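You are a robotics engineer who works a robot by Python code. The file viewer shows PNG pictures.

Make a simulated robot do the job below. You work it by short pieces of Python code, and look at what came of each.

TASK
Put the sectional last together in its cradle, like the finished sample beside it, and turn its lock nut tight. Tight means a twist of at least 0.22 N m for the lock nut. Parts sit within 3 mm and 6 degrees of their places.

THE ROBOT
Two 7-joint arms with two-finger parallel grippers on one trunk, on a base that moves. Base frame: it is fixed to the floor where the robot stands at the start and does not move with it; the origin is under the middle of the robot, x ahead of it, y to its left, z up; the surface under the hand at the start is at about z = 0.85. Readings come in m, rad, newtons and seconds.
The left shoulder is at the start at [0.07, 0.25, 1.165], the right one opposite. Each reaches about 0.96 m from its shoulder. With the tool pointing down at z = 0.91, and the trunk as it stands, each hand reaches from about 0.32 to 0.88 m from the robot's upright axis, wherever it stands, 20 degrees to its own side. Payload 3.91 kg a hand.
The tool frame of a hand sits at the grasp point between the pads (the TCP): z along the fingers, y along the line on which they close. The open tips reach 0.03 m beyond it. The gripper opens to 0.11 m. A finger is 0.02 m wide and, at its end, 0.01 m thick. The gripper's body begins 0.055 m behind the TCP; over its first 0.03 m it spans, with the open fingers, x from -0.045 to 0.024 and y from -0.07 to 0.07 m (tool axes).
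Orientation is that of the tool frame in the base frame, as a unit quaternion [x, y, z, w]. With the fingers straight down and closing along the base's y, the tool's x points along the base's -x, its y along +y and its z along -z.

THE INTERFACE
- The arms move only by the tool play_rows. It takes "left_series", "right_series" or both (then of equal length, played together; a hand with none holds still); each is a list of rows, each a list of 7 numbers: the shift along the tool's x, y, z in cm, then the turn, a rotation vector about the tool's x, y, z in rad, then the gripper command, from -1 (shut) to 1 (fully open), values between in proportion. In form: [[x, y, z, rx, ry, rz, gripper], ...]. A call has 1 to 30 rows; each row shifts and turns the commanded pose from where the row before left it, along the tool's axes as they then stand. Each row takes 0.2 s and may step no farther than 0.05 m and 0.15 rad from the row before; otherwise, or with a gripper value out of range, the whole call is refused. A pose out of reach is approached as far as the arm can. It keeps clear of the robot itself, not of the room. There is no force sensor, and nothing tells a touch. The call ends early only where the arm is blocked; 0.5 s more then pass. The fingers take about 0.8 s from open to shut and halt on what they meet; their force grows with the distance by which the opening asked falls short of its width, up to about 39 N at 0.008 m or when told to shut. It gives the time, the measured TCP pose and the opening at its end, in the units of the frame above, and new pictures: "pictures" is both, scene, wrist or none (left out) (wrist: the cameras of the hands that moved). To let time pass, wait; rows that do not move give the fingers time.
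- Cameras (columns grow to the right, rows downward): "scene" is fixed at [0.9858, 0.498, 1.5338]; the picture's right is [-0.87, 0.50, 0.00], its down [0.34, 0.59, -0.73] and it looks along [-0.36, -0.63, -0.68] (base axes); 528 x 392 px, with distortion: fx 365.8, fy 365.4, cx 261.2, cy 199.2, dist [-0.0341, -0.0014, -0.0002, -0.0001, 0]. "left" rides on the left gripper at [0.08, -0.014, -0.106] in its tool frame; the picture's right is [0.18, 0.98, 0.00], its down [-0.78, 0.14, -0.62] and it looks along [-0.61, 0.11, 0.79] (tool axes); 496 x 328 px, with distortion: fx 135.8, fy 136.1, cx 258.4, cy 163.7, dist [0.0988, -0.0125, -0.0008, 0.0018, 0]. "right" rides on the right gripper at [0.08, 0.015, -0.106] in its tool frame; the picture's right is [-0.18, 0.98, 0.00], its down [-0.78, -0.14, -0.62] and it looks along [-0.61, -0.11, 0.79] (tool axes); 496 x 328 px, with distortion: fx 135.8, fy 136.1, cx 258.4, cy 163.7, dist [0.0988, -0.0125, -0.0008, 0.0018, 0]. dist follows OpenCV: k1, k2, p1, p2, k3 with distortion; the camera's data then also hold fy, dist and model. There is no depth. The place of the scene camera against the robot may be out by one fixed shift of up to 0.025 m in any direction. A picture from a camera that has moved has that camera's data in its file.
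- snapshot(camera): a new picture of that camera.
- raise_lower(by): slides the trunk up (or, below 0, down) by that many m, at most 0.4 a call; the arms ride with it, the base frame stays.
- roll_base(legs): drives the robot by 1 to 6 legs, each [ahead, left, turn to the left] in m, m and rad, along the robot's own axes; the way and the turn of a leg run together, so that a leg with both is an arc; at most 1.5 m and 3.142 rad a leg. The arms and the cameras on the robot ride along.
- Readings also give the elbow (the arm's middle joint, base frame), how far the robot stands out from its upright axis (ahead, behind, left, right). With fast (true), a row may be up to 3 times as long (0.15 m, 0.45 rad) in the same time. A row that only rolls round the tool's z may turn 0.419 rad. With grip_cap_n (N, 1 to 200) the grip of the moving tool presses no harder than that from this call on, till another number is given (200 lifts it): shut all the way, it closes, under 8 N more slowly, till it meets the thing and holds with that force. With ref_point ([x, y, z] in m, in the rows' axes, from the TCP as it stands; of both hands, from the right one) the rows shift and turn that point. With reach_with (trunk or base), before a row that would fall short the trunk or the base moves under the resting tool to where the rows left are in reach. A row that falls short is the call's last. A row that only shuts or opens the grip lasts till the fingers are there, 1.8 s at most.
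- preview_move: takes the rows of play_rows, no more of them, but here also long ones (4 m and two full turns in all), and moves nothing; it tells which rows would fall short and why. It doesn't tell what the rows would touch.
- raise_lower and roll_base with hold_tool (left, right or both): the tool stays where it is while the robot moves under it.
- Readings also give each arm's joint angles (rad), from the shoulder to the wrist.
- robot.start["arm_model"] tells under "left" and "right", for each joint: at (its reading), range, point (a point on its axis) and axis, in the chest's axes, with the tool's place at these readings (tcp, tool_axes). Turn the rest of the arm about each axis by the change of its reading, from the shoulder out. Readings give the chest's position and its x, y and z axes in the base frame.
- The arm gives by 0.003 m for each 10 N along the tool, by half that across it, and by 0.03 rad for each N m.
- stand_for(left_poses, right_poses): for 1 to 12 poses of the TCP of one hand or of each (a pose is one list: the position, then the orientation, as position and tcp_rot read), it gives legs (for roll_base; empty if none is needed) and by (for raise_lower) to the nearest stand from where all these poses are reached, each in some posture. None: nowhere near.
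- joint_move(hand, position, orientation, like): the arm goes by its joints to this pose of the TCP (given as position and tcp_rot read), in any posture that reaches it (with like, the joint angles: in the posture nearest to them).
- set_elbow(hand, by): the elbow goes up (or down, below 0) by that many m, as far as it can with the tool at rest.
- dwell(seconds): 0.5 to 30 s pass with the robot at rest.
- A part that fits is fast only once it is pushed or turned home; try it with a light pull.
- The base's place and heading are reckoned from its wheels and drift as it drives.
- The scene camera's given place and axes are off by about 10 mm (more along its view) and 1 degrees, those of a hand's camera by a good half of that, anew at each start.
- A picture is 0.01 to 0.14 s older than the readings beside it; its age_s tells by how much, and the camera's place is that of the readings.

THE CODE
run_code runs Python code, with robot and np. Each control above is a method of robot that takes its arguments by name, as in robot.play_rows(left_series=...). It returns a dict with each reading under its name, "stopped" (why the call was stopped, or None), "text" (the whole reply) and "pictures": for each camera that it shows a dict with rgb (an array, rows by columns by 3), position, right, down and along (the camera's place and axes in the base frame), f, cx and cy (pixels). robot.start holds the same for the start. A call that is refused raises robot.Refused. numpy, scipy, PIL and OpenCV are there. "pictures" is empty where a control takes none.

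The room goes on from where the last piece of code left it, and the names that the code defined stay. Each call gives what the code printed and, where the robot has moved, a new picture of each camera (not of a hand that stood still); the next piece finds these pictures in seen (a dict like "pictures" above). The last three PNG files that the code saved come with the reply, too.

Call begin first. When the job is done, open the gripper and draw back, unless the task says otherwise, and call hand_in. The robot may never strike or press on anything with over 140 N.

Request:
begin()

```text
The code runs in /workdir/runs/start0.
clock: 0.0
left_position: [0.6577, 0.1332, 1.1853]
left_tcp_rot: [-0.001, 1.0, 0.002, -0.001]
left_opening: 0.1101
left_joint angles: [1.698, 0.412, -1.192, 1.33, 1.583, -2.012, 0.944]
left_elbow: [0.4403, 0.3923, 1.2194]
right_position: [0.4727, -0.3336, 1.1201]
right_tcp_rot: [0.0, 1.0, 0.001, -0.001]
right_opening: 0.1098
right_joint angles: [1.443, 1.1, -0.986, 2.059, -1.395, 2.011, -2.159]
right_elbow: [0.2631, -0.5972, 1.1497]
trunk travel left (down, up): [-0.6, 0.34]
robot x, y, heading: [0.001, 0.001, -0.002]
stands out: [0.714, 0.29, 0.477, 0.683]
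chest position: [0.005, -0.001, 1.1647]
chest axes: [[1.0, 0.0, -0.004], [0.0, 1.0, 0.0009], [0.004, -0.0009, 1.0]]
at 0 s; pictures: scene, right, left
```

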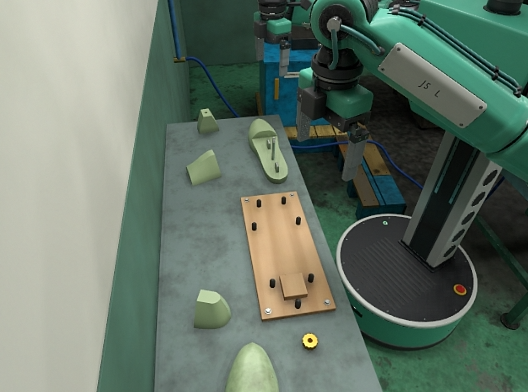

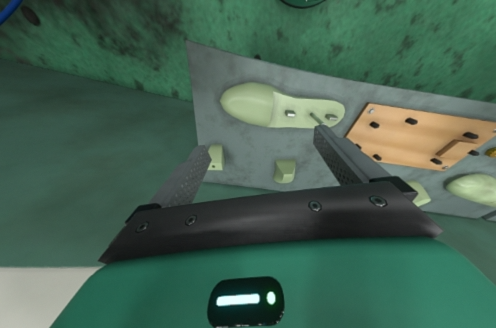

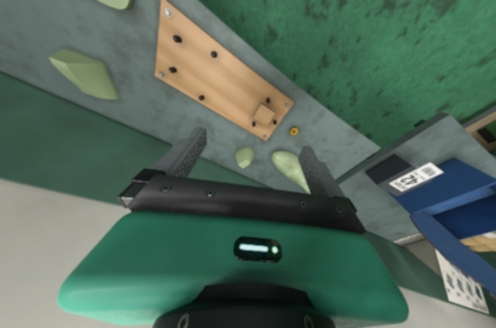

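```python
from PIL import Image
import cv2, json
print(robot.start.keys())
for k,v in robot.start.items():
    if k not in('pictures','text'): print(k, v)
P=robot.start['pictures']
for k,v in P.items():
    print(k,{a:b for a,b in v.items() if a!='rgb'})
def save(p,name,s=3,box=None):
    im=Image.fromarray(p['rgb'] if isinstance(p,dict) else p)
    if box: im=im.crop(box)
    im=im.resize((int(im.width*s),int(im.height*s)),Image.LANCZOS); im.save(name)
save(P['scene'],'s.png',4,(140,90,400,392))
save(P['right'],'r.png',3)
save(P['left'],'l.png',3)
```

```text
dict_keys(['stopped', 'text', 'clock', 'left_position', 'left_tcp_rot', 'left_opening', 'left_joint angles', 'left_elbow', 'right_position', 'right_tcp_rot', 'right_opening', 'right_joint angles', 'right_elbow', 'trunk travel left (down, up)', 'robot x, y, heading', 'stands out', 'chest position', 'chest axes', 'pictures', 'arm_model'])
stopped None
clock 0.0
left_position [0.6577, 0.1332, 1.1853]
left_tcp_rot [-0.001, 1.0, 0.002, -0.001]
left_opening 0.1101
left_joint angles [1.698, 0.412, -1.192, 1.33, 1.583, -2.012, 0.944]
left_elbow [0.4403, 0.3923, 1.2194]
right_position [0.4727, -0.3336, 1.1201]
right_tcp_rot [0.0, 1.0, 0.001, -0.001]
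right_opening 0.1098
right_joint angles [1.443, 1.1, -0.986, 2.059, -1.395, 2.011, -2.159]
right_elbow [0.2631, -0.5972, 1.1497]
trunk travel left (down, up) [-0.6, 0.34]
robot x, y, heading [0.001, 0.001, -0.002]
stands out [0.714, 0.29, 0.477, 0.683]
chest position [0.005, -0.001, 1.1647]
chest axes [[1.0, 0.0, -0.004], [0.0, 1.0, 0.0009], [0.004, -0.0009, 1.0]]
arm_model {'left': {'at': [1.69768, 0.4126, -1.19293, 1.33012, 1.58371, -2.01254, 0.94352], 'range': [[-1.15192, 2.96706], [-0.40143, 2.56563], [-2.56563, 2.56563], [0.03491, 2.51327], [-2.86234, 2.86234], [-2.00713, 2.00713], [-3.00197, 3.00197]], 'point': [[0.0653, 0.1755, 0.0004], [0.0653, 0.2511, 0.0004], [0.1743, 0.2992, 0.0147], [0.435, 0.3945, 0.0564], [0.5137, 0.3198, 0.1078], [0.6467, 0.1359, 0.2164], [0.6471, 0.1358, 0.1614]], 'axis': [[0.0, -1.0, 0.0009], [-0.1306, 0.0009, 0.9914], [-0.9082, -0.4011, -0.1192], [0.268, -0.3388, -0.9019], [-0.5286, 0.7309, -0.4317], [-0.8088, -0.588, -0.0052], [-0.0069, 0.0008, 1.0]], 'slides': [False, False, False, False, False, False, False], 'tcp': [0.648, 0.1357, 0.0264], 'tool_axes': [[-1.0, -0.0013, -0.0069], [-0.0013, 1.0, -0.0008], [0.0069, -0.0008, -1.0]]}, 'right': {'at': [1.44304, 1.10008, -0.98611, 2.06001, -1.39382, 2.0101, -2.1595], 'range': [[-1.15192, 2.96706], [-0.40143, 2.56563], [-2.56563, 2.56563], [0.03491, 2.51327], [-2.86234, 2.86234], [-2.00713, 2.00713], [-3.00197, 3.00197]], 'point': [[0.0653, -0.1733, 0.0008], [0.0653, -0.2489, 0.0008], [0.1193, -0.3559, -0.0058], [0.2614, -0.5979, -0.0121], [0.3361, -0.5209, 0.0419], [0.4618, -0.3315, 0.1496], [0.4622, -0.3315, 0.0946]], 'axis': [[0.0, -1.0, 0.0009], [-0.1235, -0.0009, -0.9923], [0.45, -0.8913, -0.0552], [-0.3852, -0.2495, 0.8885], [0.4997, 0.753, 0.4281], [-0.8315, 0.5554, -0.0064], [0.007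, -0.0009, -1.0]], 'slides': [False, False, False, False, False, False, False], 'tcp': [0.4632, -0.3316, -0.0404], 'tool_axes': [[-1.0, 0.0002, -0.007], [0.0002, 1.0, -0.0009], [0.007, -0.0009, -1.0]]}}
scene {'position': array([0.9858, 0.498 , 1.5338]), 'right': array([-0.8676,  0.4973,  0.    ]), 'down': array([ 0.3401,  0.5933, -0.7296]), 'along': array([-0.3628, -0.633 , -0.6839]), 'f': 365.8, 'cx': 261.2, 'cy': 199.2, 'fy': 365.4, 'dist': array([-0.0341, -0.0014, -0.0002, -0.0001,  0.    ]), 'model': 'radial', 'age_s': 0.076}
right {'position': array([ 0.3926, -0.3185,  1.2254]), 'right': array([ 1.777e-01,  9.841e-01, -7.000e-04]), 'down': array([ 0.7766, -0.1397,  0.6143]), 'along': array([ 0.6044, -0.1097, -0.7891]), 'f': 135.8, 'cx': 258.4, 'cy': 163.7, 'fy': 136.1, 'dist': array([ 0.0988, -0.0125, -0.0008,  0.0018,  0.    ]), 'model': 'radial', 'age_s': 0.023}
left {'position': array([0.578 , 0.1189, 1.2906]), 'right': array([-0.1795,  0.9838,  0.0021]), 'down': array([0.7758, 0.1402, 0.6152]), 'along': array([ 0.6049,  0.1121, -0.7884]), 'f': 135.8, 'cx': 258.4, 'cy': 163.7, 'fy': 136.1, 'dist': array([ 0.0988, -0.0125, -0.0008,  0.0018,  0.    ]), 'model': 'radial', 'age_s': 0.028}
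at 0 s; pictures: s.png, r.png, l.png
```

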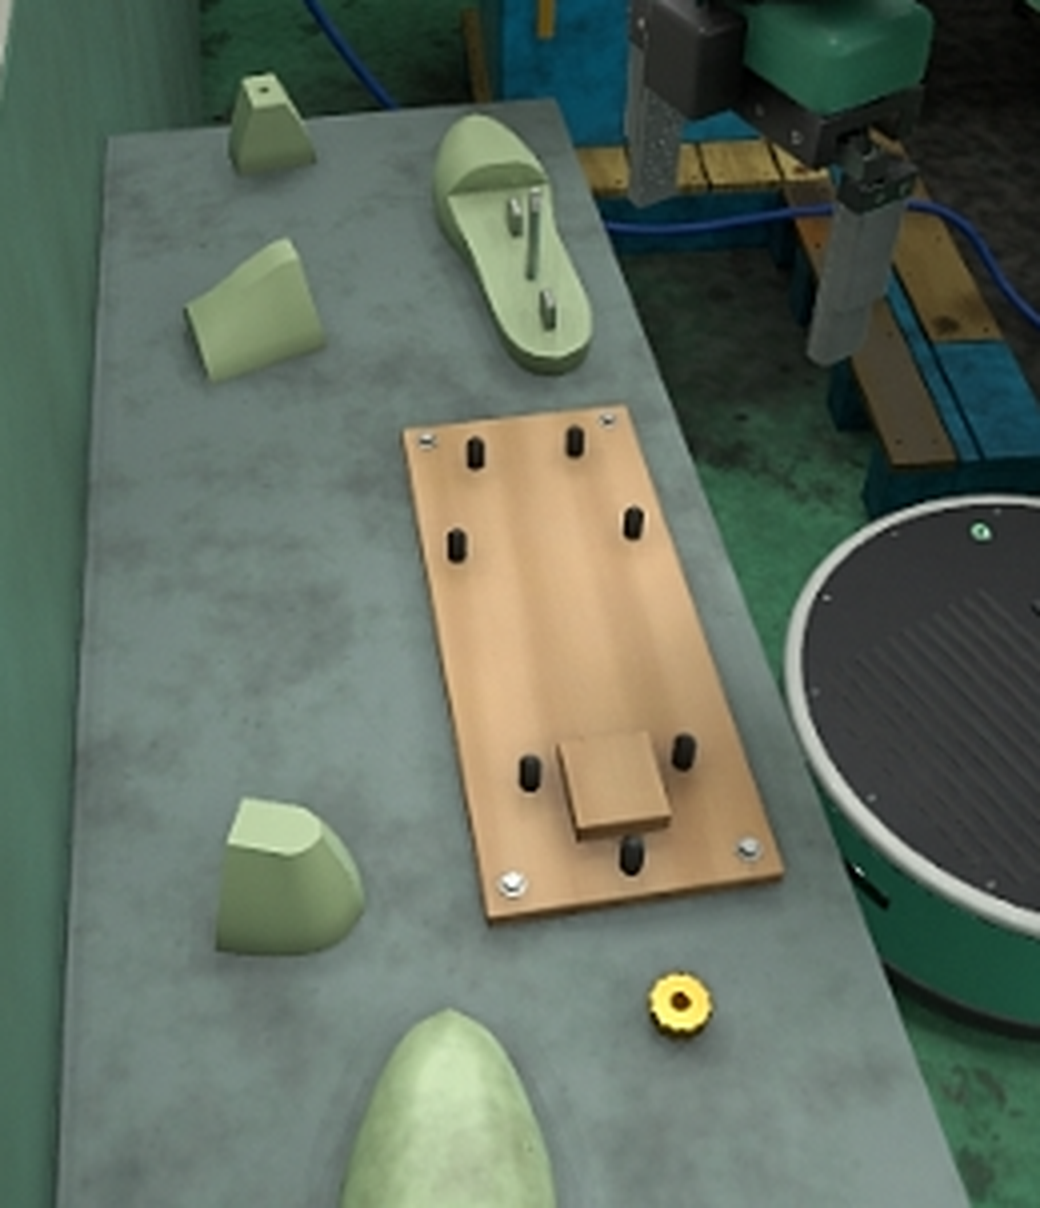

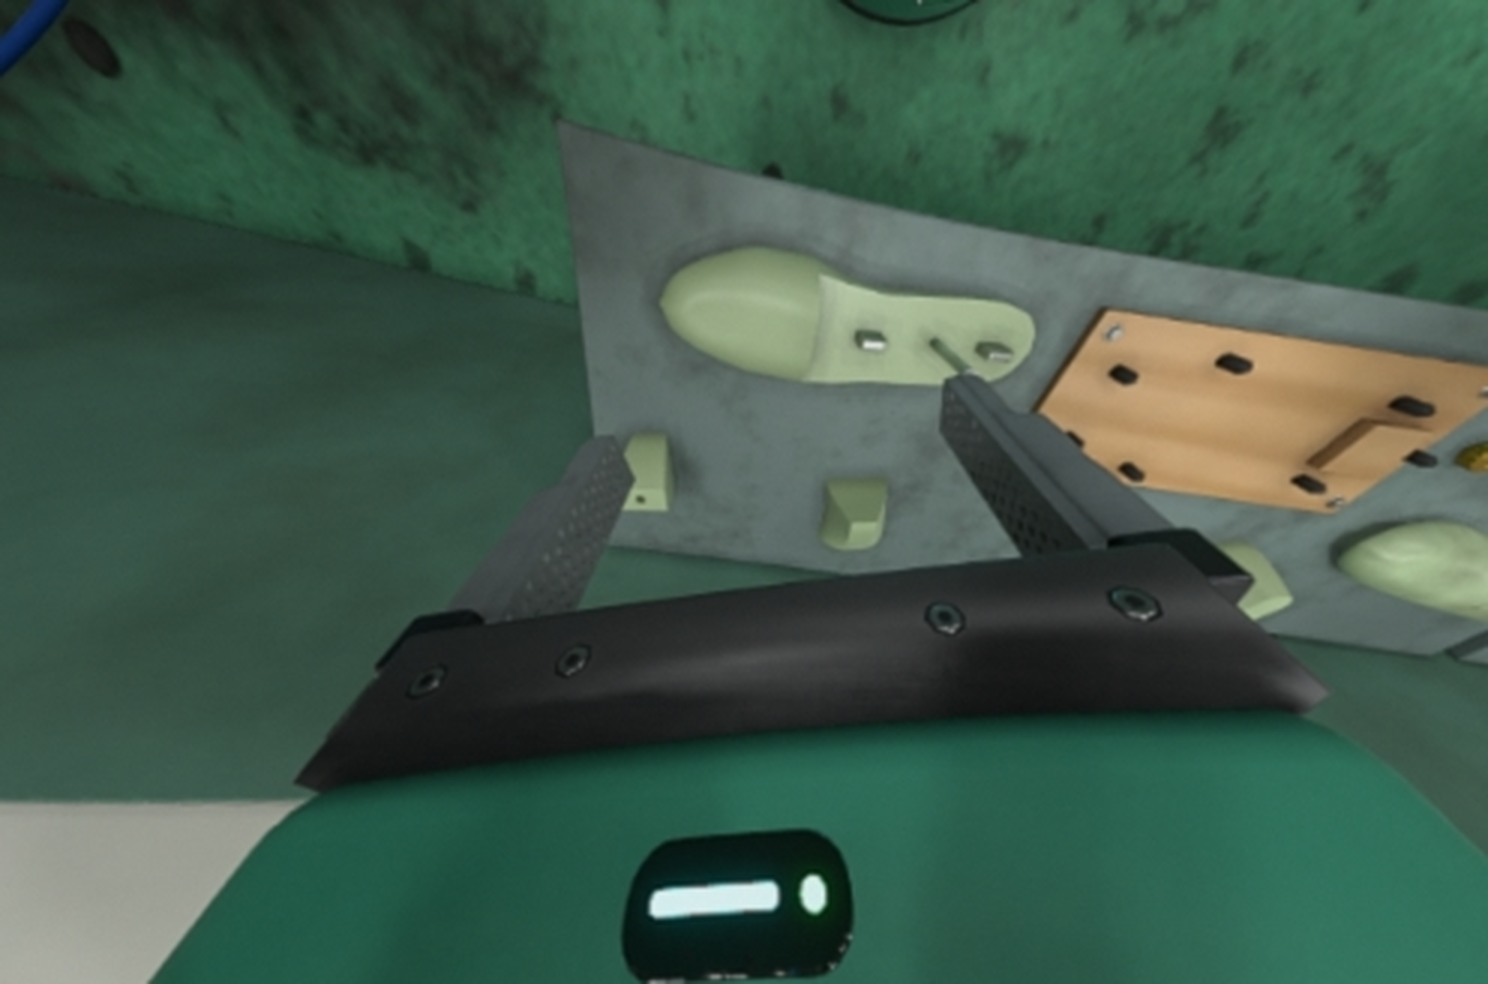

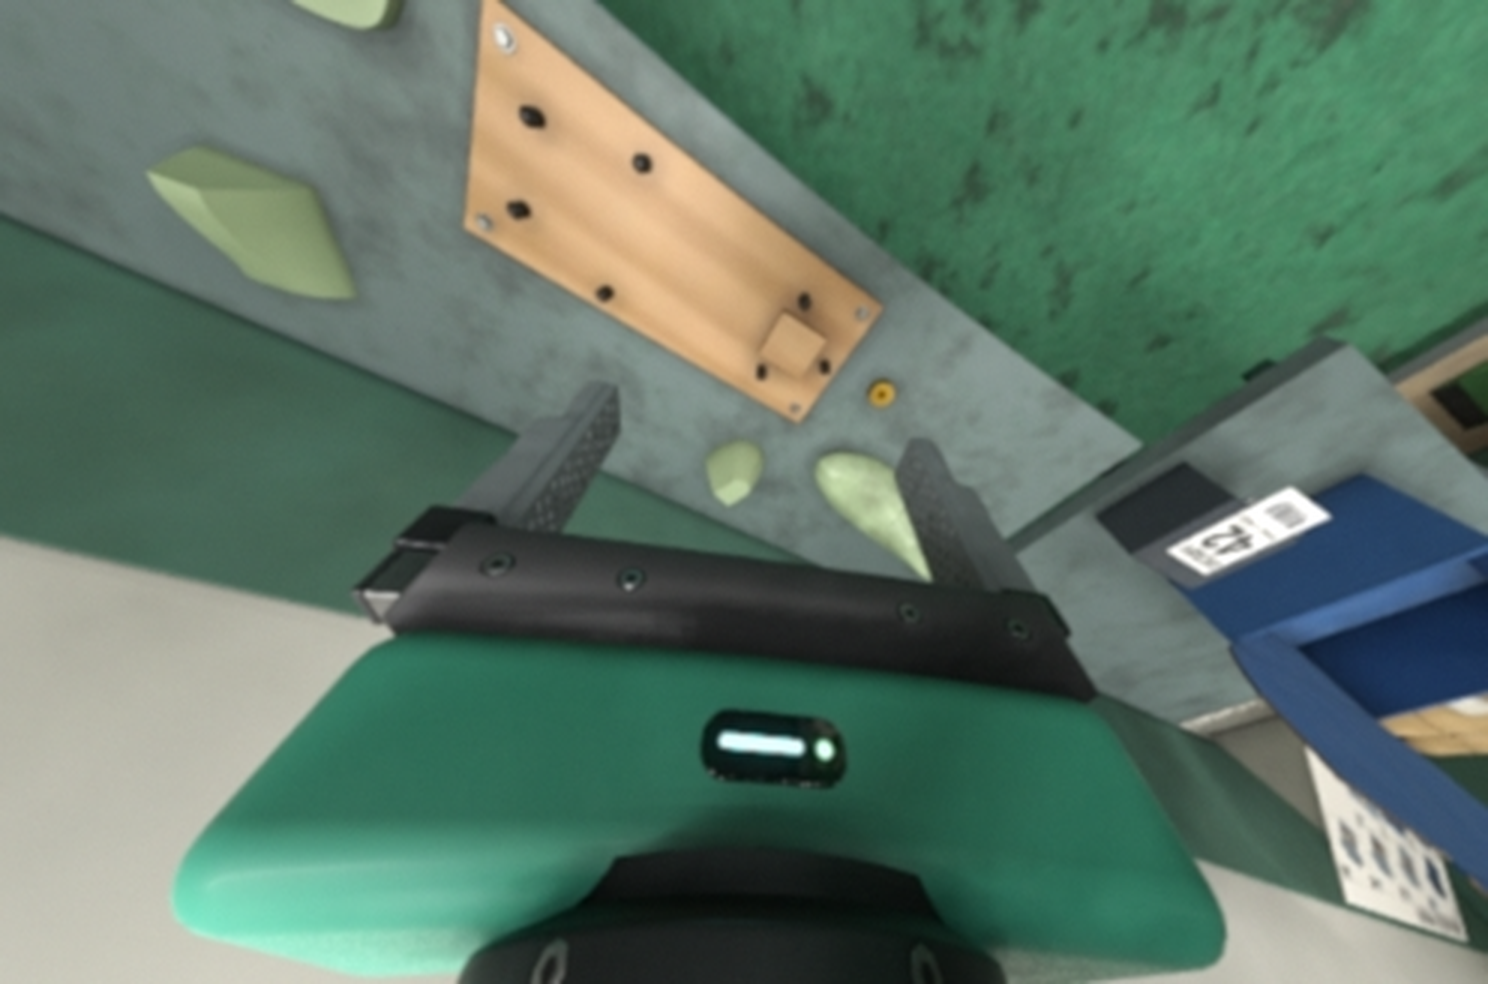

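```python
from scipy.spatial.transform import Rotation as Rot
def Kof(p): return np.array([[p['f'],0,p['cx']],[0,p.get('fy',p['f']),p['cy']],[0,0,1.]])
def Rof(p): return np.array([p['right'],p['down'],p['along']],float)
def proj(p,X):
    X=np.atleast_2d(np.asarray(X,float)); c=(X-p['position'])@Rof(p).T
    x=c[:,0]/c[:,2]; y=c[:,1]/c[:,2]; k1,k2,p1,p2,k3=p['dist']; r2=x*x+y*y
    d=1+k1*r2+k2*r2**2+k3*r2**3
    xd=x*d+2*p1*x*y+p2*(r2+2*x*x); yd=y*d+p1*(r2+2*y*y)+2*p2*x*y
    uv=np.c_[p['f']*xd+p['cx'],p['fy']*yd+p['cy']]
    uv[(c[:,2]<=0)|(r2>5.5)]=-1e4
    return uv
def ray(p,uv):
    uv=np.asarray(uv,float).reshape(-1,1,2)
    n=cv2.undistortPointsIter(uv,Kof(p),np.asarray(p['dist'],float),None,None,(cv2.TERM_CRITERIA_COUNT|cv2.TERM_CRITERIA_EPS,100,1e-9)).reshape(-1,2)
    d=np.c_[n,np.ones(len(n))]@Rof(p)
    return d/np.linalg.norm(d,axis=1,keepdims=True)
def onz(p,uv,z):
    d=ray(p,uv); t=(z-p['position'][2])/d[:,2]
    return p['position']+d*t[:,None]
def tri(obs):
    A=np.zeros((3,3));b=np.zeros(3)
    for p,uv in obs:
        d=ray(p,uv)[0];M=np.eye(3)-np.outer(d,d);A+=M;b+=M@p['position']
    X=np.linalg.solve(A,b)
    return X,[np.round(proj(p,X)[0]-np.array(uv),1) for p,uv in obs]
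def ortho(p,z,x0,x1,y0,y1,res=0.001,grid=0.05):
    # picture: up = +x, left = +y
    xs=np.arange(x1,x0,-res); ys=np.arange(y1,y0,-res)
    XX,YY=np.meshgrid(xs,ys,indexing='ij')
    uv=proj(p,np.c_[XX.ravel(),YY.ravel(),np.full(XX.size,z)]).astype(np.float32)
    im=cv2.remap(p['rgb'],uv[:,0].reshape(XX.shape),uv[:,1].reshape(XX.shape),cv2.INTER_CUBIC)
    im=np.ascontiguousarray(im)
    if grid:
        for x in np.arange(np.ceil(x0/grid)*grid,x1,grid):
            r=int(round((x1-x)/res)); cv2.line(im,(0,r),(12,r),(255,255,0),1); cv2.putText(im,'%.2f'%x,(14,r+4),0,0.4,(255,255,0),1)
            for y in np.arange(np.ceil(y0/grid)*grid,y1,grid):
                c=int(round((y1-y)/res)); cv2.circle(im,(c,r),1,(255,0,0),-1)
        for y in np.arange(np.ceil(y0/grid)*grid,y1,grid):
            c=int(round((y1-y)/res)); cv2.line(im,(c,0),(c,12),(255,255,0),1); cv2.putText(im,'%.2f'%y,(c-16,24),0,0.4,(255,255,0),1)
    return im
for k in P:
    Image.fromarray(ortho(P[k],0.85,0.2,1.1,-0.7,0.8,0.001,0.1)).save('o_%s.png'%k)
```

```text
at 0 s; pictures: o_scene.png, o_right.png, o_left.png
```

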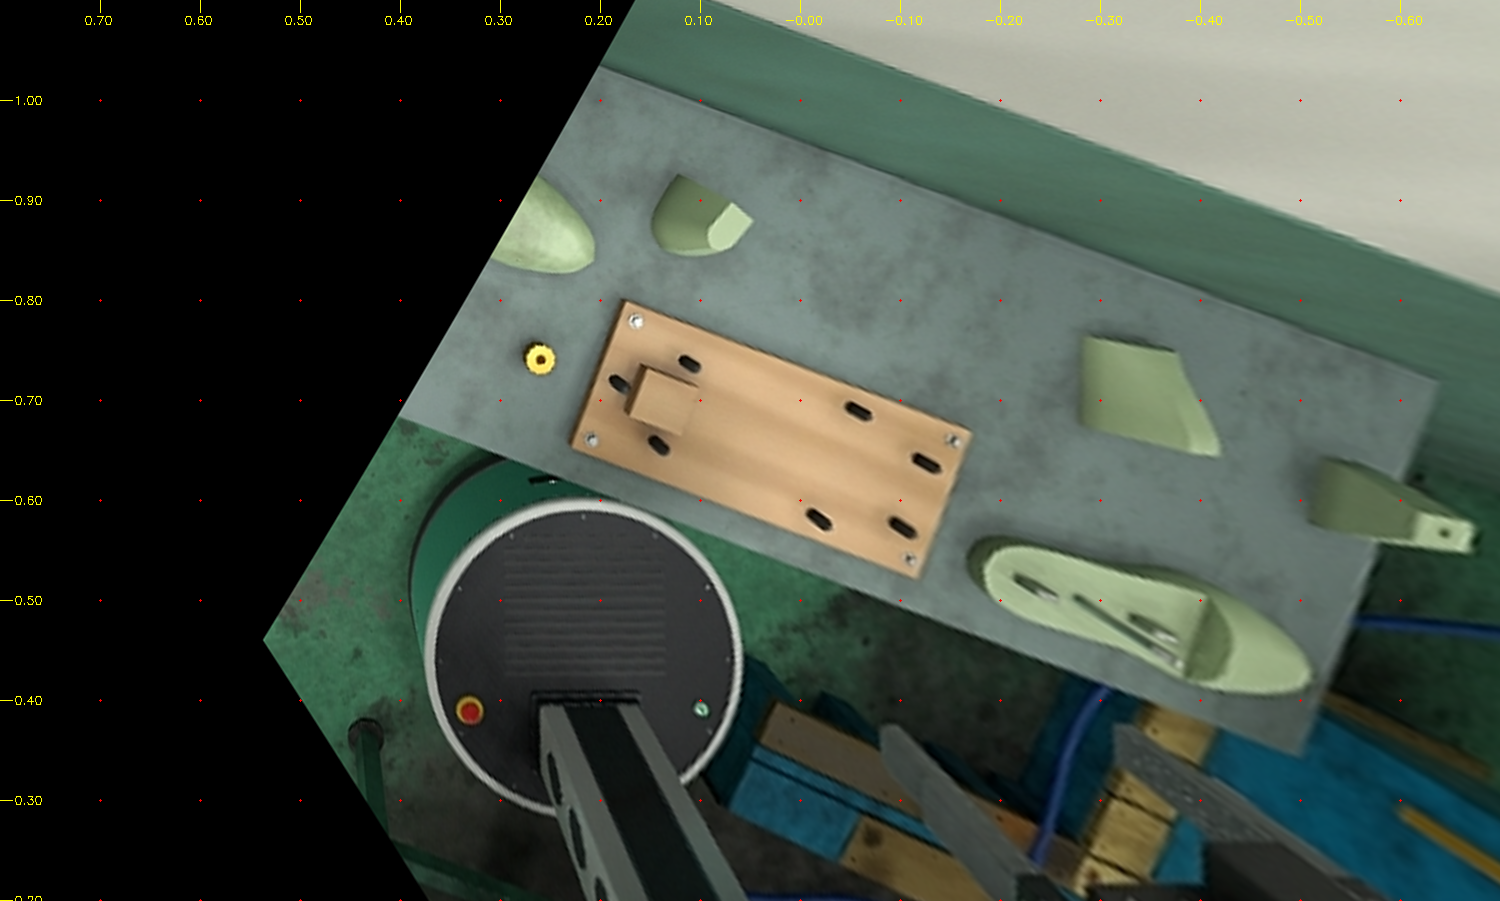

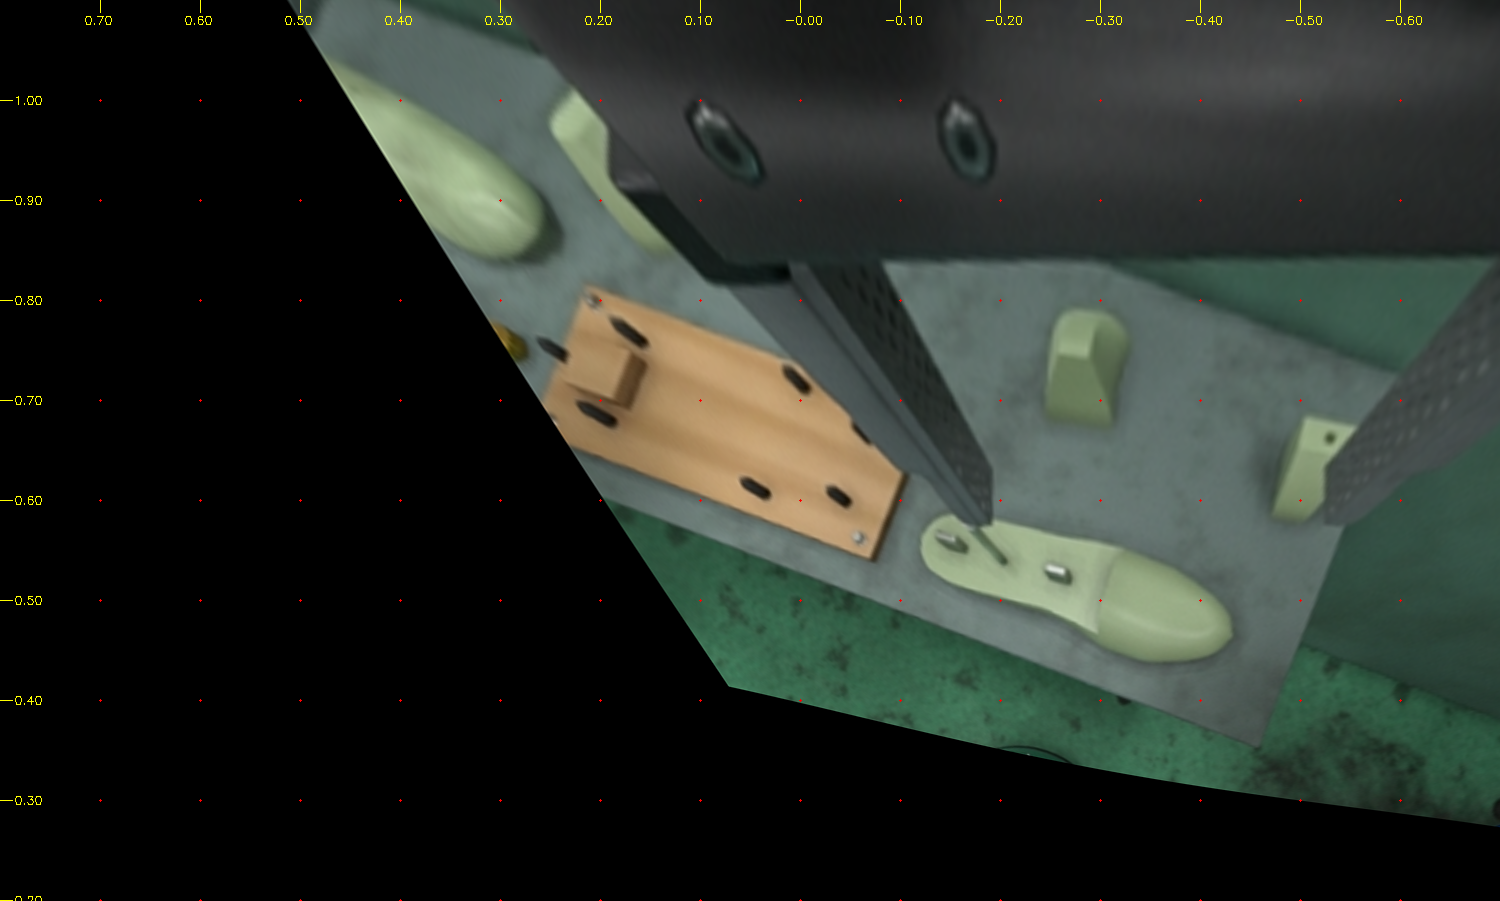

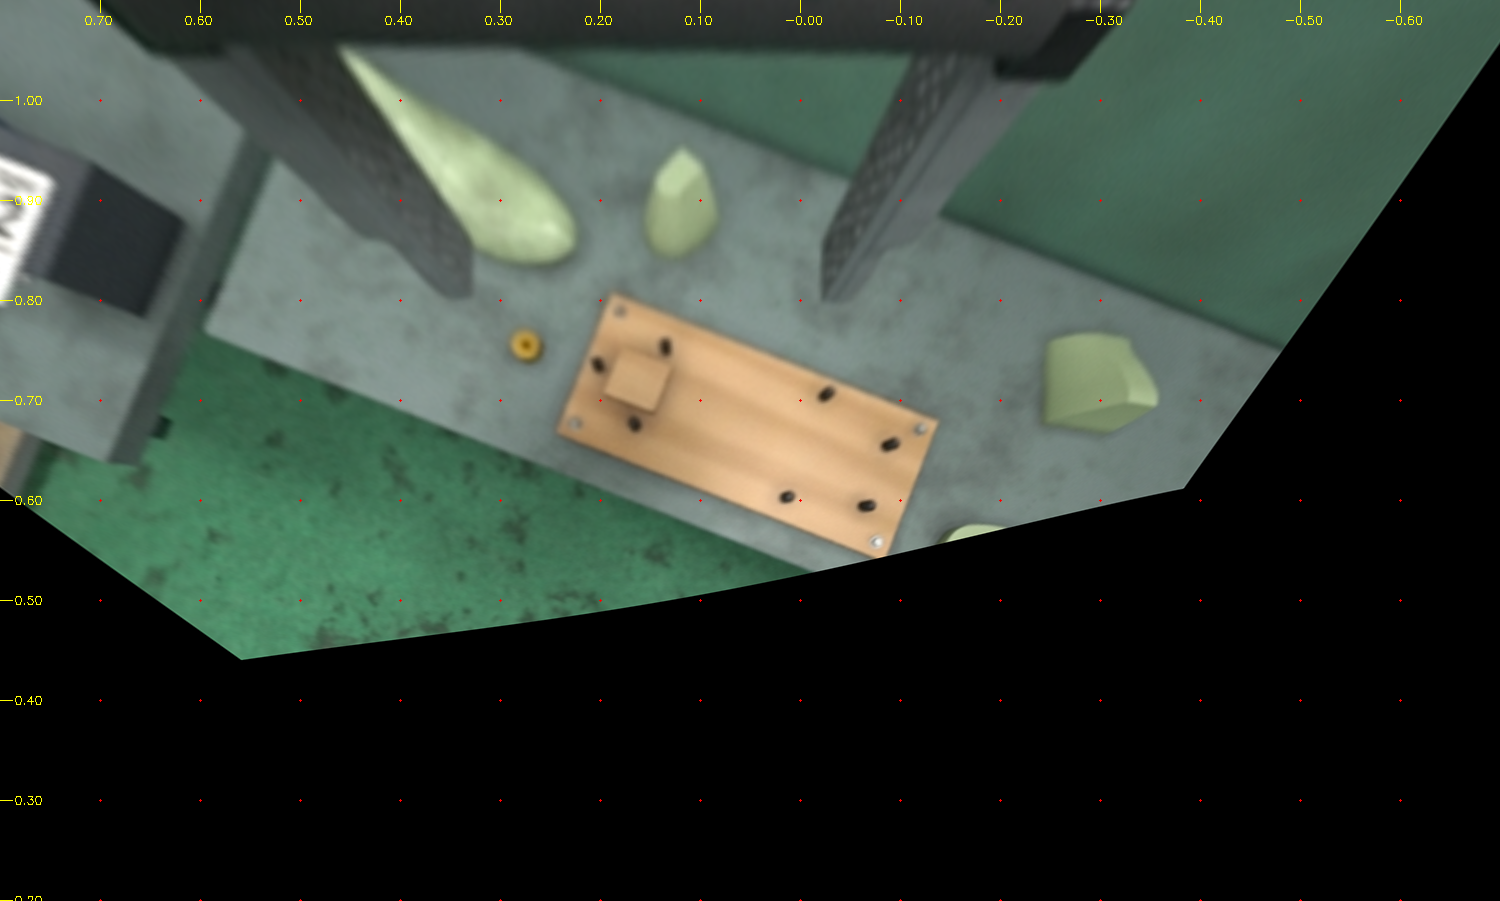

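```python
Image.fromarray(ortho(P['scene'],0.0,-0.9,0.9,-1.0,0.9,0.002,0.2)).save('f1.png')
save(P['scene'],'s.png',2.5)
print(onz(P['scene'],[[509,320],[400,345],[360,215],[405,205]],0))
print(onz(P['left'],[[444,114],[381,148],[338,184]],0.85))
```

```text
[[-0.41270029  0.3521835   0.        ]
 [ 0.11024537  0.18002998  0.        ]
 [-0.26391052 -0.51502227  0.        ]
 [-0.55845617 -0.4434429   0.        ]]
[[0.63973448 0.68099681 0.85      ]
 [0.76920099 0.5980402  0.85      ]
 [0.96626392 0.55389158 0.85      ]]
at 0 s; pictures: f1.png, s.png
```

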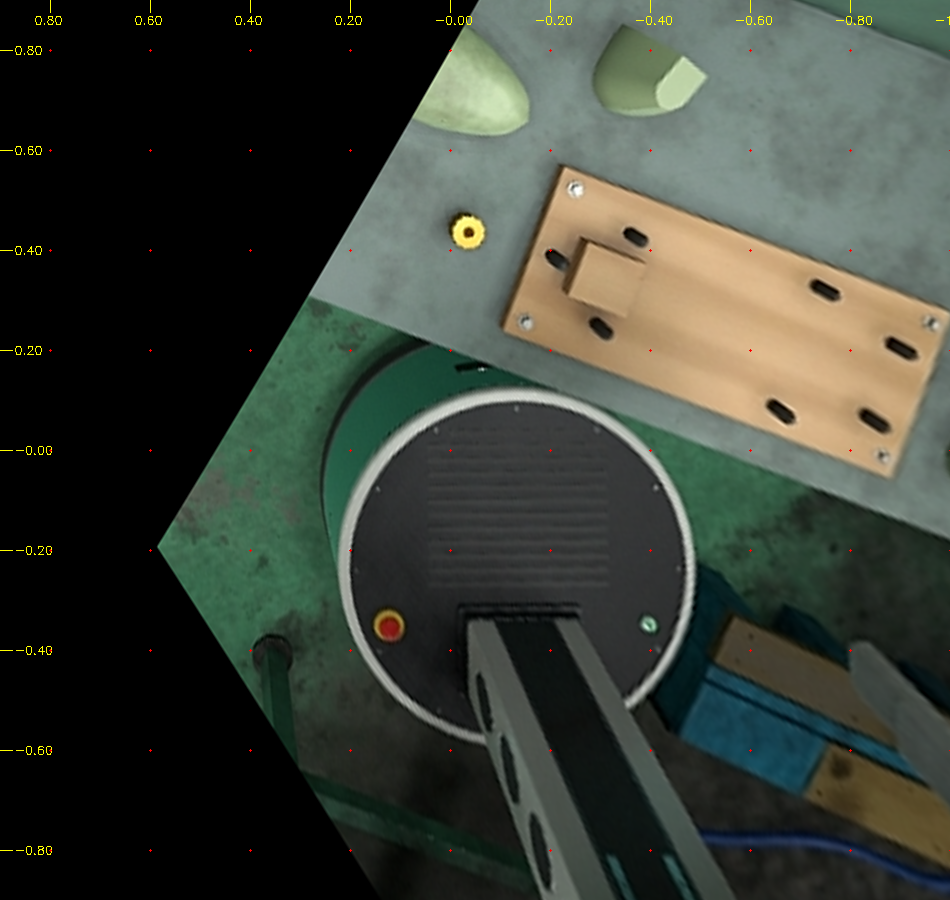

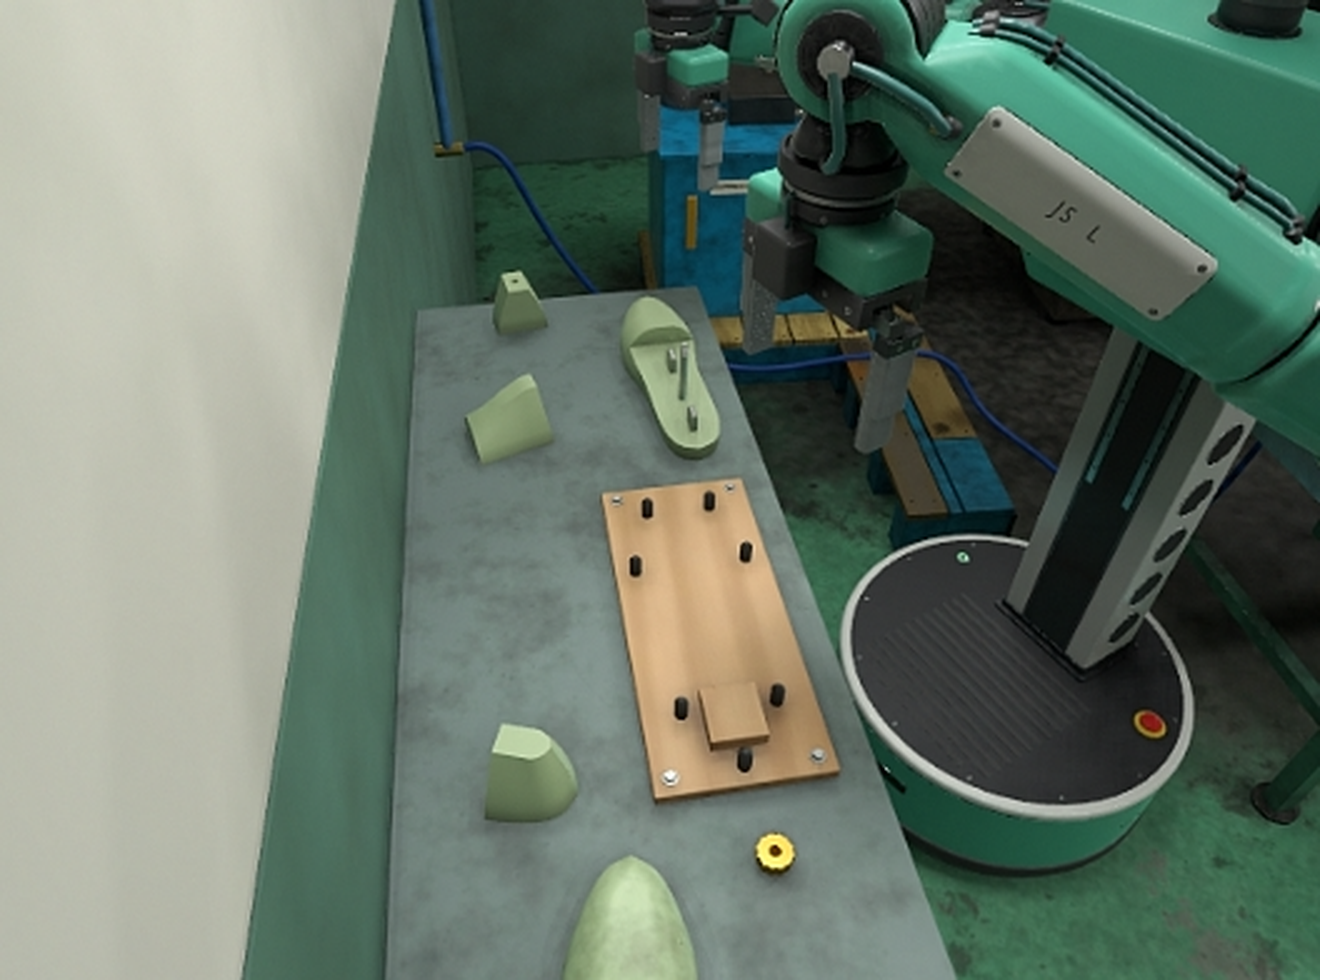

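```python
TH=-0.377
RW=Rot.from_euler('z',TH).as_matrix()   # W -> base
def toW(v): return np.asarray(v,float)@RW
def toB(v): return np.asarray(v,float)@RW.T
S={'last':robot.start}
def pose(h,r=None):
    r=r or S['last']
    return toW(r[h+'_position']), RW.T@Rot.from_quat(r[h+'_tcp_rot']).as_matrix()
def camW(p):
    q=dict(p)
    for k in('position','right','down','along'): q[k]=toW(p[k])
    return q
RD=np.diag([-1.,1,-1])
def Rz(a): return Rot.from_euler('z',a,degrees=True).as_matrix()
def Ry(a): return Rot.from_euler('y',a,degrees=True).as_matrix()
def Rx(a): return Rot.from_euler('x',a,degrees=True).as_matrix()
def ori(yaw=0,pitch=0,roll=0):
    # pitch>0: fingers point forward (+n at yaw 0)
    return Rz(yaw)@Ry(-pitch)@Rx(roll)@RD
G={'left':1.0,'right':1.0}
def mkrows(p0,R0,p1,R1,g,step=0.03,rstep=0.12):
    rv=Rot.from_matrix(R0.T@R1).as_rotvec()
    n=int(max(1,np.ceil(np.linalg.norm(p1-p0)/step),np.ceil(np.linalg.norm(rv)/rstep)))
    rows=[];R=R0.copy();dR=Rot.from_rotvec(rv/n).as_matrix()
    for i in range(n):
        d=R.T@((p1-p0)/n)*100
        rows.append([*map(float,d),*map(float,rv/n),float(g)]);R=R@dR
    return rows
def play(h,rows,**kw):
    for i in range(0,len(rows),30):
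        r=robot.play_rows(**{h+'_series':rows[i:i+30]},**kw); S['last']=r
        if r['stopped']:
            print('STOPPED',r['stopped']);break
    G[h]=rows[-1][6]
    return r
def rep(h):
    p,R=pose(h); e=Rot.from_matrix(R@RD.T).as_euler('ZYX',degrees=True)
    print(h,'p',np.round(p,4),'yaw,pitch,roll',np.round(e*[1,-1,1],2),'open',S['last'][h+'_opening'],'q',S['last'][h+'_joint angles'])
def goto(h,p1=None,R1=None,g=None,step=0.03,rstep=0.12,quiet=False,**kw):
    p0,R0=pose(h)
    p1=p0 if p1 is None else np.asarray(p1,float); R1=R0 if R1 is None else R1
    r=play(h,mkrows(p0,R0,p1,R1,G[h] if g is None else g,step,rstep),**kw)
    if not quiet: rep(h)
    return r
def prev(h,p1,R1):
    p0,R0=pose(h)
    r=robot.preview_move(**{h+'_series':mkrows(p0,R0,np.asarray(p1,float),R1,G[h],0.05,0.15)[:30]}); print(r['text'])
r=robot.raise_lower(by=0.1);S['last']=r
p,R=pose('left'); goto('left',toW([0.5,0.2,1.22]),R)
print(S['last']['text'])
```

```text
left p [0.3878 0.3701 1.2205] yaw,pitch,roll [21.72 -0.11  0.23] open 0.1101 q [1.852, 0.836, -1.499, 2.0, 1.861, -1.744, 1.197]
clock: 4.2
left_position: [0.4968, 0.2013, 1.2205]
left_tcp_rot: [-0.001, 1.0, 0.002, -0.001]
left_opening: 0.1101
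left_joint angles: [1.852, 0.836, -1.499, 2.0, 1.861, -1.744, 1.197]
left_elbow: [0.3421, 0.5324, 1.3427]
right_position: [0.4736, -0.3333, 1.2204]
right_tcp_rot: [0.0, 1.0, 0.001, -0.001]
right_opening: 0.1098
right_joint angles: [1.449, 1.1, -0.99, 2.058, -1.391, 2.011, -2.159]
right_elbow: [0.2648, -0.5981, 1.2508]
left joints allow a turn about the tool's z of: [4.189, -1.92]
trunk travel left (down, up): [-0.7, 0.24]
robot x, y, heading: [0.001, 0.001, -0.002]
stands out: [0.548, 0.29, 0.604, 0.682]
chest position: [0.0045, -0.0006, 1.2644]
chest axes: [[1.0, 0.0001, -0.0034], [-0.0001, 1.0, 0.0004], [0.0034, -0.0004, 1.0]]
at 4 s; pictures: scene, right, left
```

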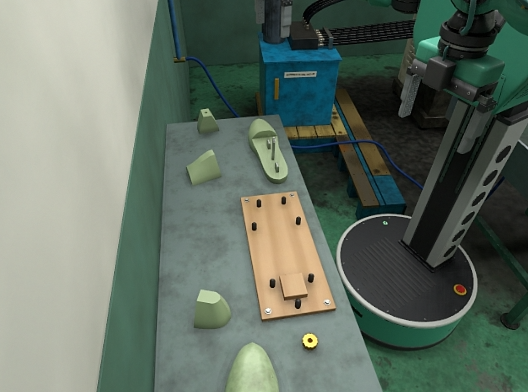

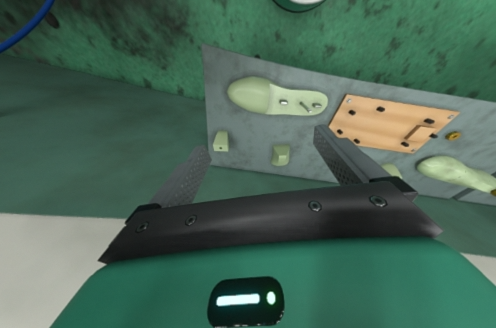

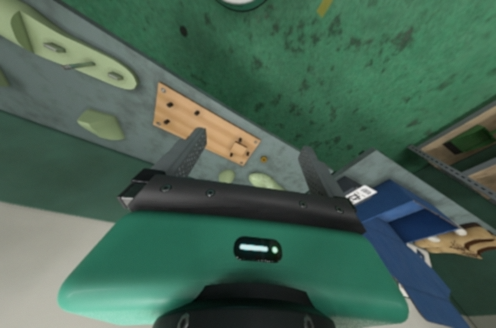

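```python
L0=camW(P['left']); L1=camW(seen['left'])
save(L1,'l.png',3,(248,100,496,328))
print(tri([(L0,(444,114)),(L1,(375,149))]))
print(tri([(L0,(430,163)),(L1,(368,186))]))
print(tri([(L0,(455,159)),(L1,(388,181))]))
```

```text
(array([0.33367019, 0.90578602, 0.81905003]), [array([-0.2, -0.2]), array([0.2, 0.1])])
(array([0.45322447, 0.96073189, 0.90192271]), [array([0.3, 0.2]), array([-0.2, -0.2])])
(array([0.4024698 , 1.05329217, 0.86846305]), [array([-0.6, -0.5]), array([0.4, 0.4])])
at 4 s; pictures: l.png
```

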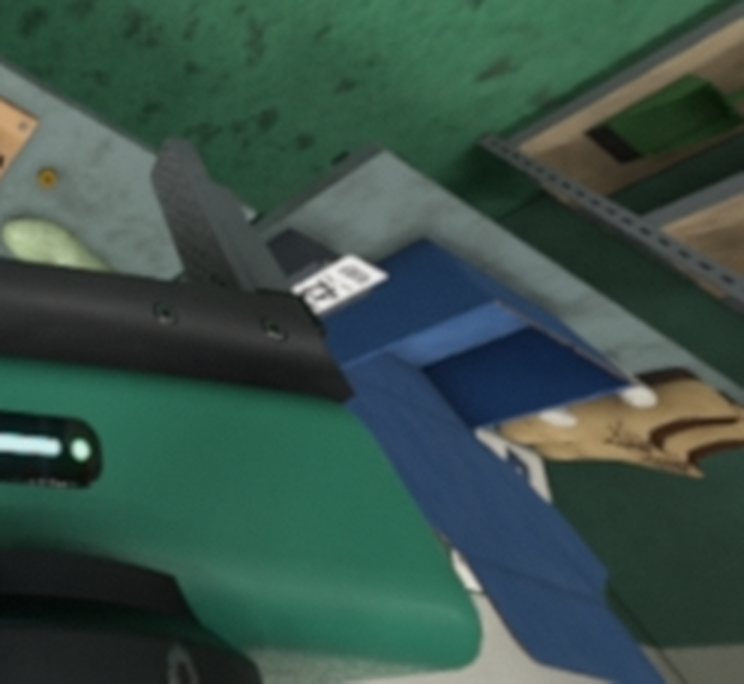

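```python
r=robot.roll_base(legs=[[0,0,-0.375],[0.13,0.30,0]]);S['last']=r
print(r['text']); rep('left');rep('right')
```

```text
clock: 8.0
left_position: [0.7678, 0.2486, 1.2211]
left_tcp_rot: [0.178, 0.984, 0.001, -0.002]
left_opening: 0.1101
left_joint angles: [1.85, 0.836, -1.499, 1.998, 1.861, -1.744, 1.197]
left_elbow: [0.7397, 0.6126, 1.3453]
right_position: [0.5567, -0.245, 1.2196]
right_tcp_rot: [0.179, 0.984, 0.0, -0.001]
right_opening: 0.1098
right_joint angles: [1.449, 1.1, -0.99, 2.056, -1.391, 2.011, -2.161]
right_elbow: [0.2686, -0.4181, 1.2489]
trunk travel left (down, up): [-0.699, 0.241]
robot x, y, heading: [0.2342, 0.2325, -0.362]
stands out: [0.549, 0.29, 0.605, 0.681]
chest position: [0.2346, 0.2308, 1.2638]
chest axes: [[0.9363, -0.3511, -0.0038], [0.3511, 0.9363, -0.0002], [0.0036, -0.0011, 1.0]]
left p [0.6224 0.5138 1.2211] yaw,pitch,roll [ 1.09 -0.25  0.07] open 0.1101 q [1.85, 0.836, -1.499, 1.998, 1.861, -1.744, 1.197]
right p [ 0.6078 -0.0229  1.2196] yaw,pitch,roll [ 0.98 -0.11 -0.02] open 0.1098 q [1.449, 1.1, -0.99, 2.056, -1.391, 2.011, -2.161]
at 8 s; pictures: scene, right, left
```

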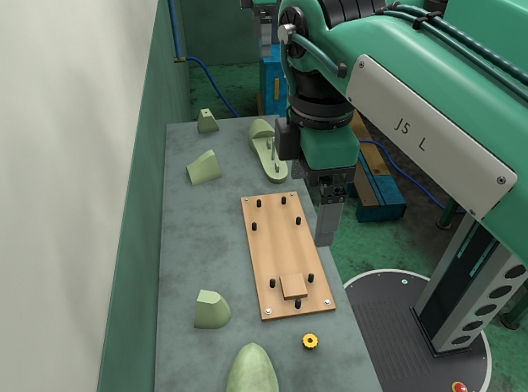

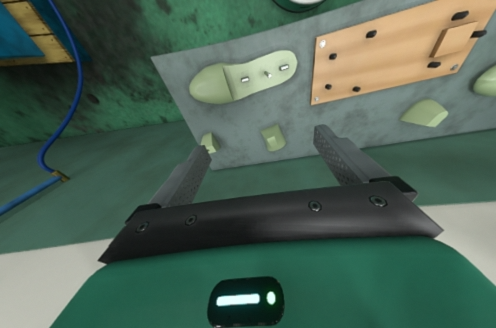

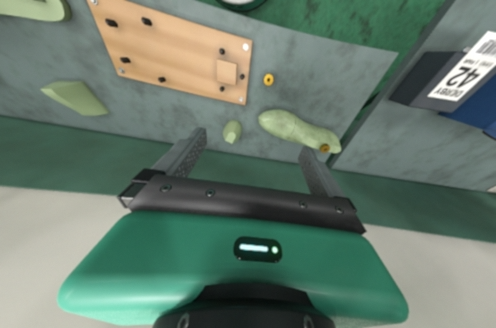

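```python
V={}
def snap(h,name=None):
    r=robot.snapshot(camera=h); p=camW(r['pictures'][h])
    if h!='scene':
        p['tp'],p['tR']=pose(h,r) if (h+'_position') in r else pose(h)
    p['h']=h
    if name: V[name]=p
    return p
snap('left','l0');snap('right','r0')
goto('left',[0.64,0.62,1.10],ori(0)); print(toW(S['last']['left_elbow']))
goto('right',[0.60,-0.06,1.08],ori(0))
r=robot.snapshot(camera='left');print(r.keys())
save(snap('left','l1'),'l.png',3,(100,0,496,220)); save(snap('right','r1'),'r.png',3,(50,0,446,220))
```

```text
left p [0.64   0.6182 1.0997] yaw,pitch,roll [ 0.04  0.13 -0.09] open 0.1101 q [1.67, 1.079, -1.607, 2.011, 1.628, -1.593, 0.915]
[0.39355794 0.89826377 1.283     ]
right p [ 0.5951 -0.0592  1.0816] yaw,pitch,roll [-0.08  0.02 -0.11] open 0.1098 q [1.307, 1.29, -1.236, 2.145, -1.592, 1.677, -2.283]
dict_keys(['stopped', 'text', 'taken', 'pictures'])
at 12 s; pictures: scene, right, left, l.png, r.png
```

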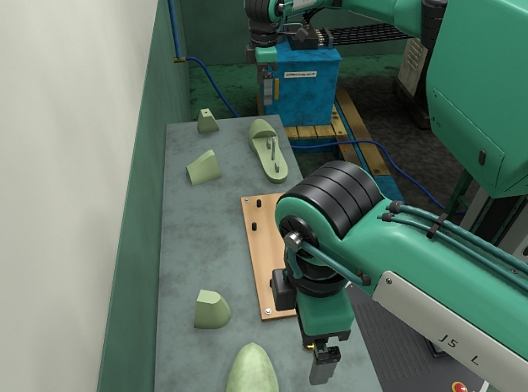

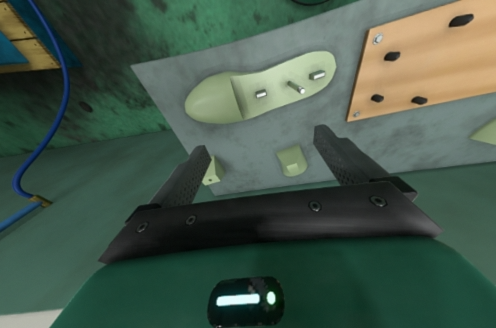

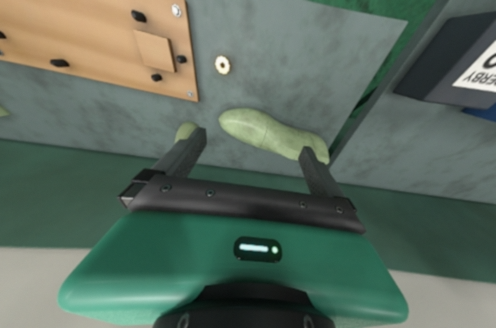

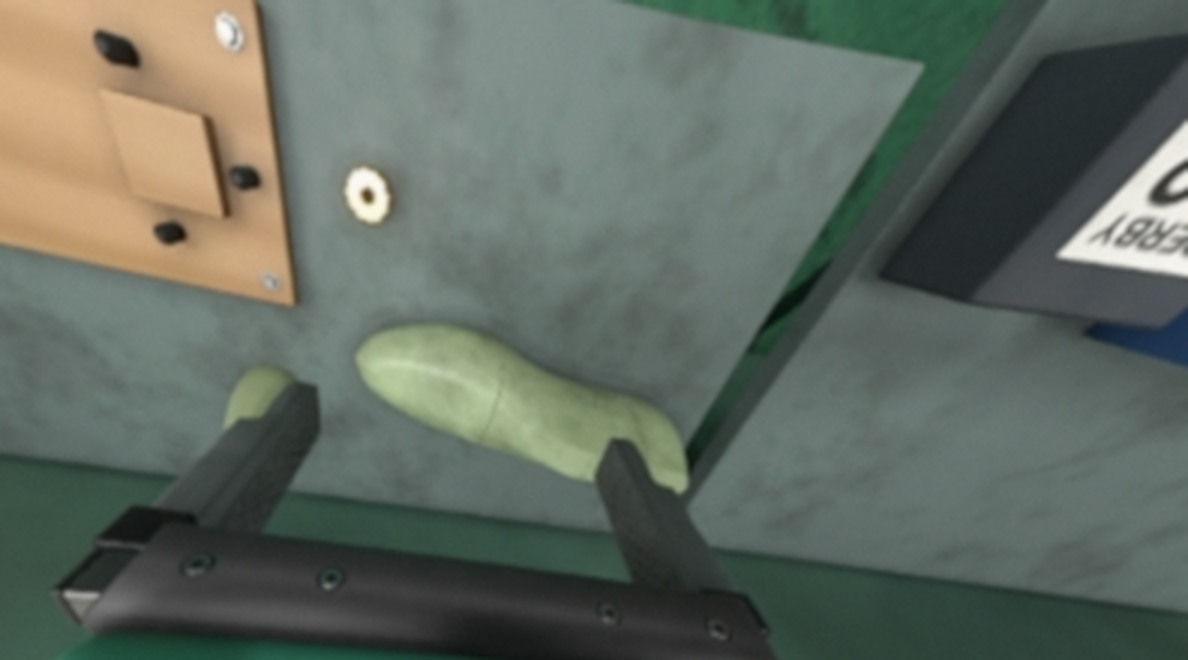

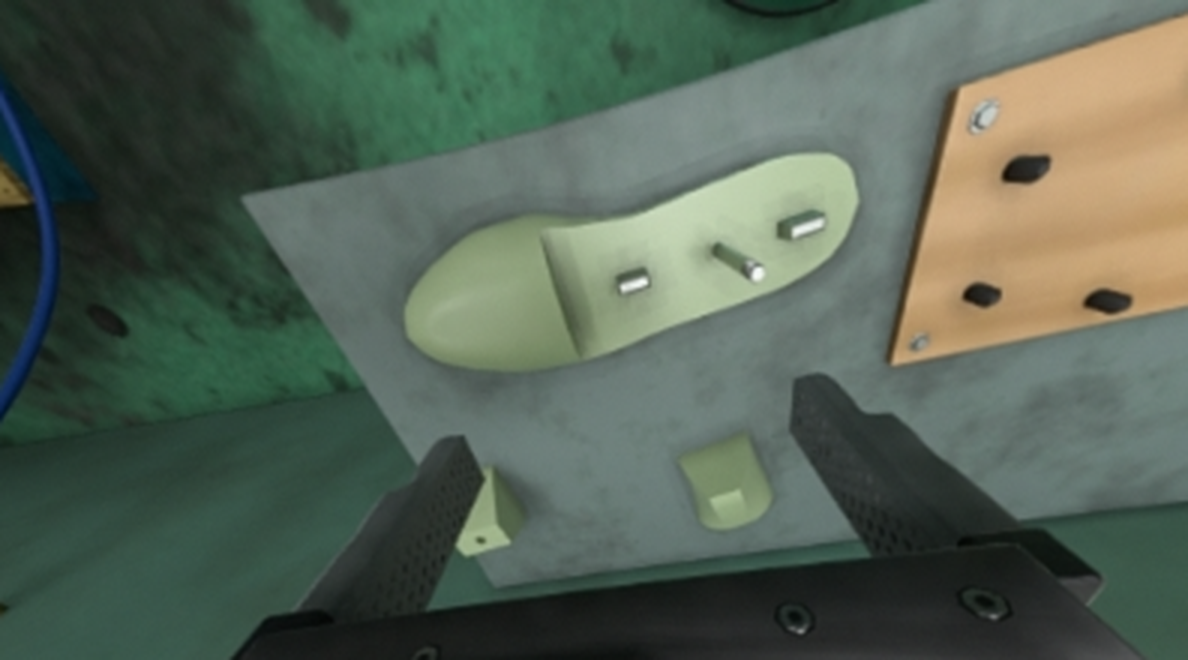

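```python
goto('left',[0.73,0.70,1.06],ori(0)); print(toW(S['last']['left_elbow']))
goto('right',[0.73,0.0,1.02],ori(0))
save(snap('left','l2'),'l.png',5,(130,20,380,200)); save(snap('right','r2'),'r.png',5,(130,20,380,200))
```

```text
left p [0.7297 0.7001 1.0596] yaw,pitch,roll [ 0.04 -0.    0.  ] open 0.1101 q [1.587, 1.04, -1.625, 1.655, 1.573, -1.524, 0.599]
[0.408734   0.88900001 1.269     ]
right p [7.3210e-01 3.0000e-04 1.0184e+00] yaw,pitch,roll [-0.08  0.02 -0.11] open 0.1098 q [1.285, 0.927, -1.319, 1.733, -1.742, 1.616, -2.342]
at 16 s; pictures: scene, right, left, l.png, r.png
```

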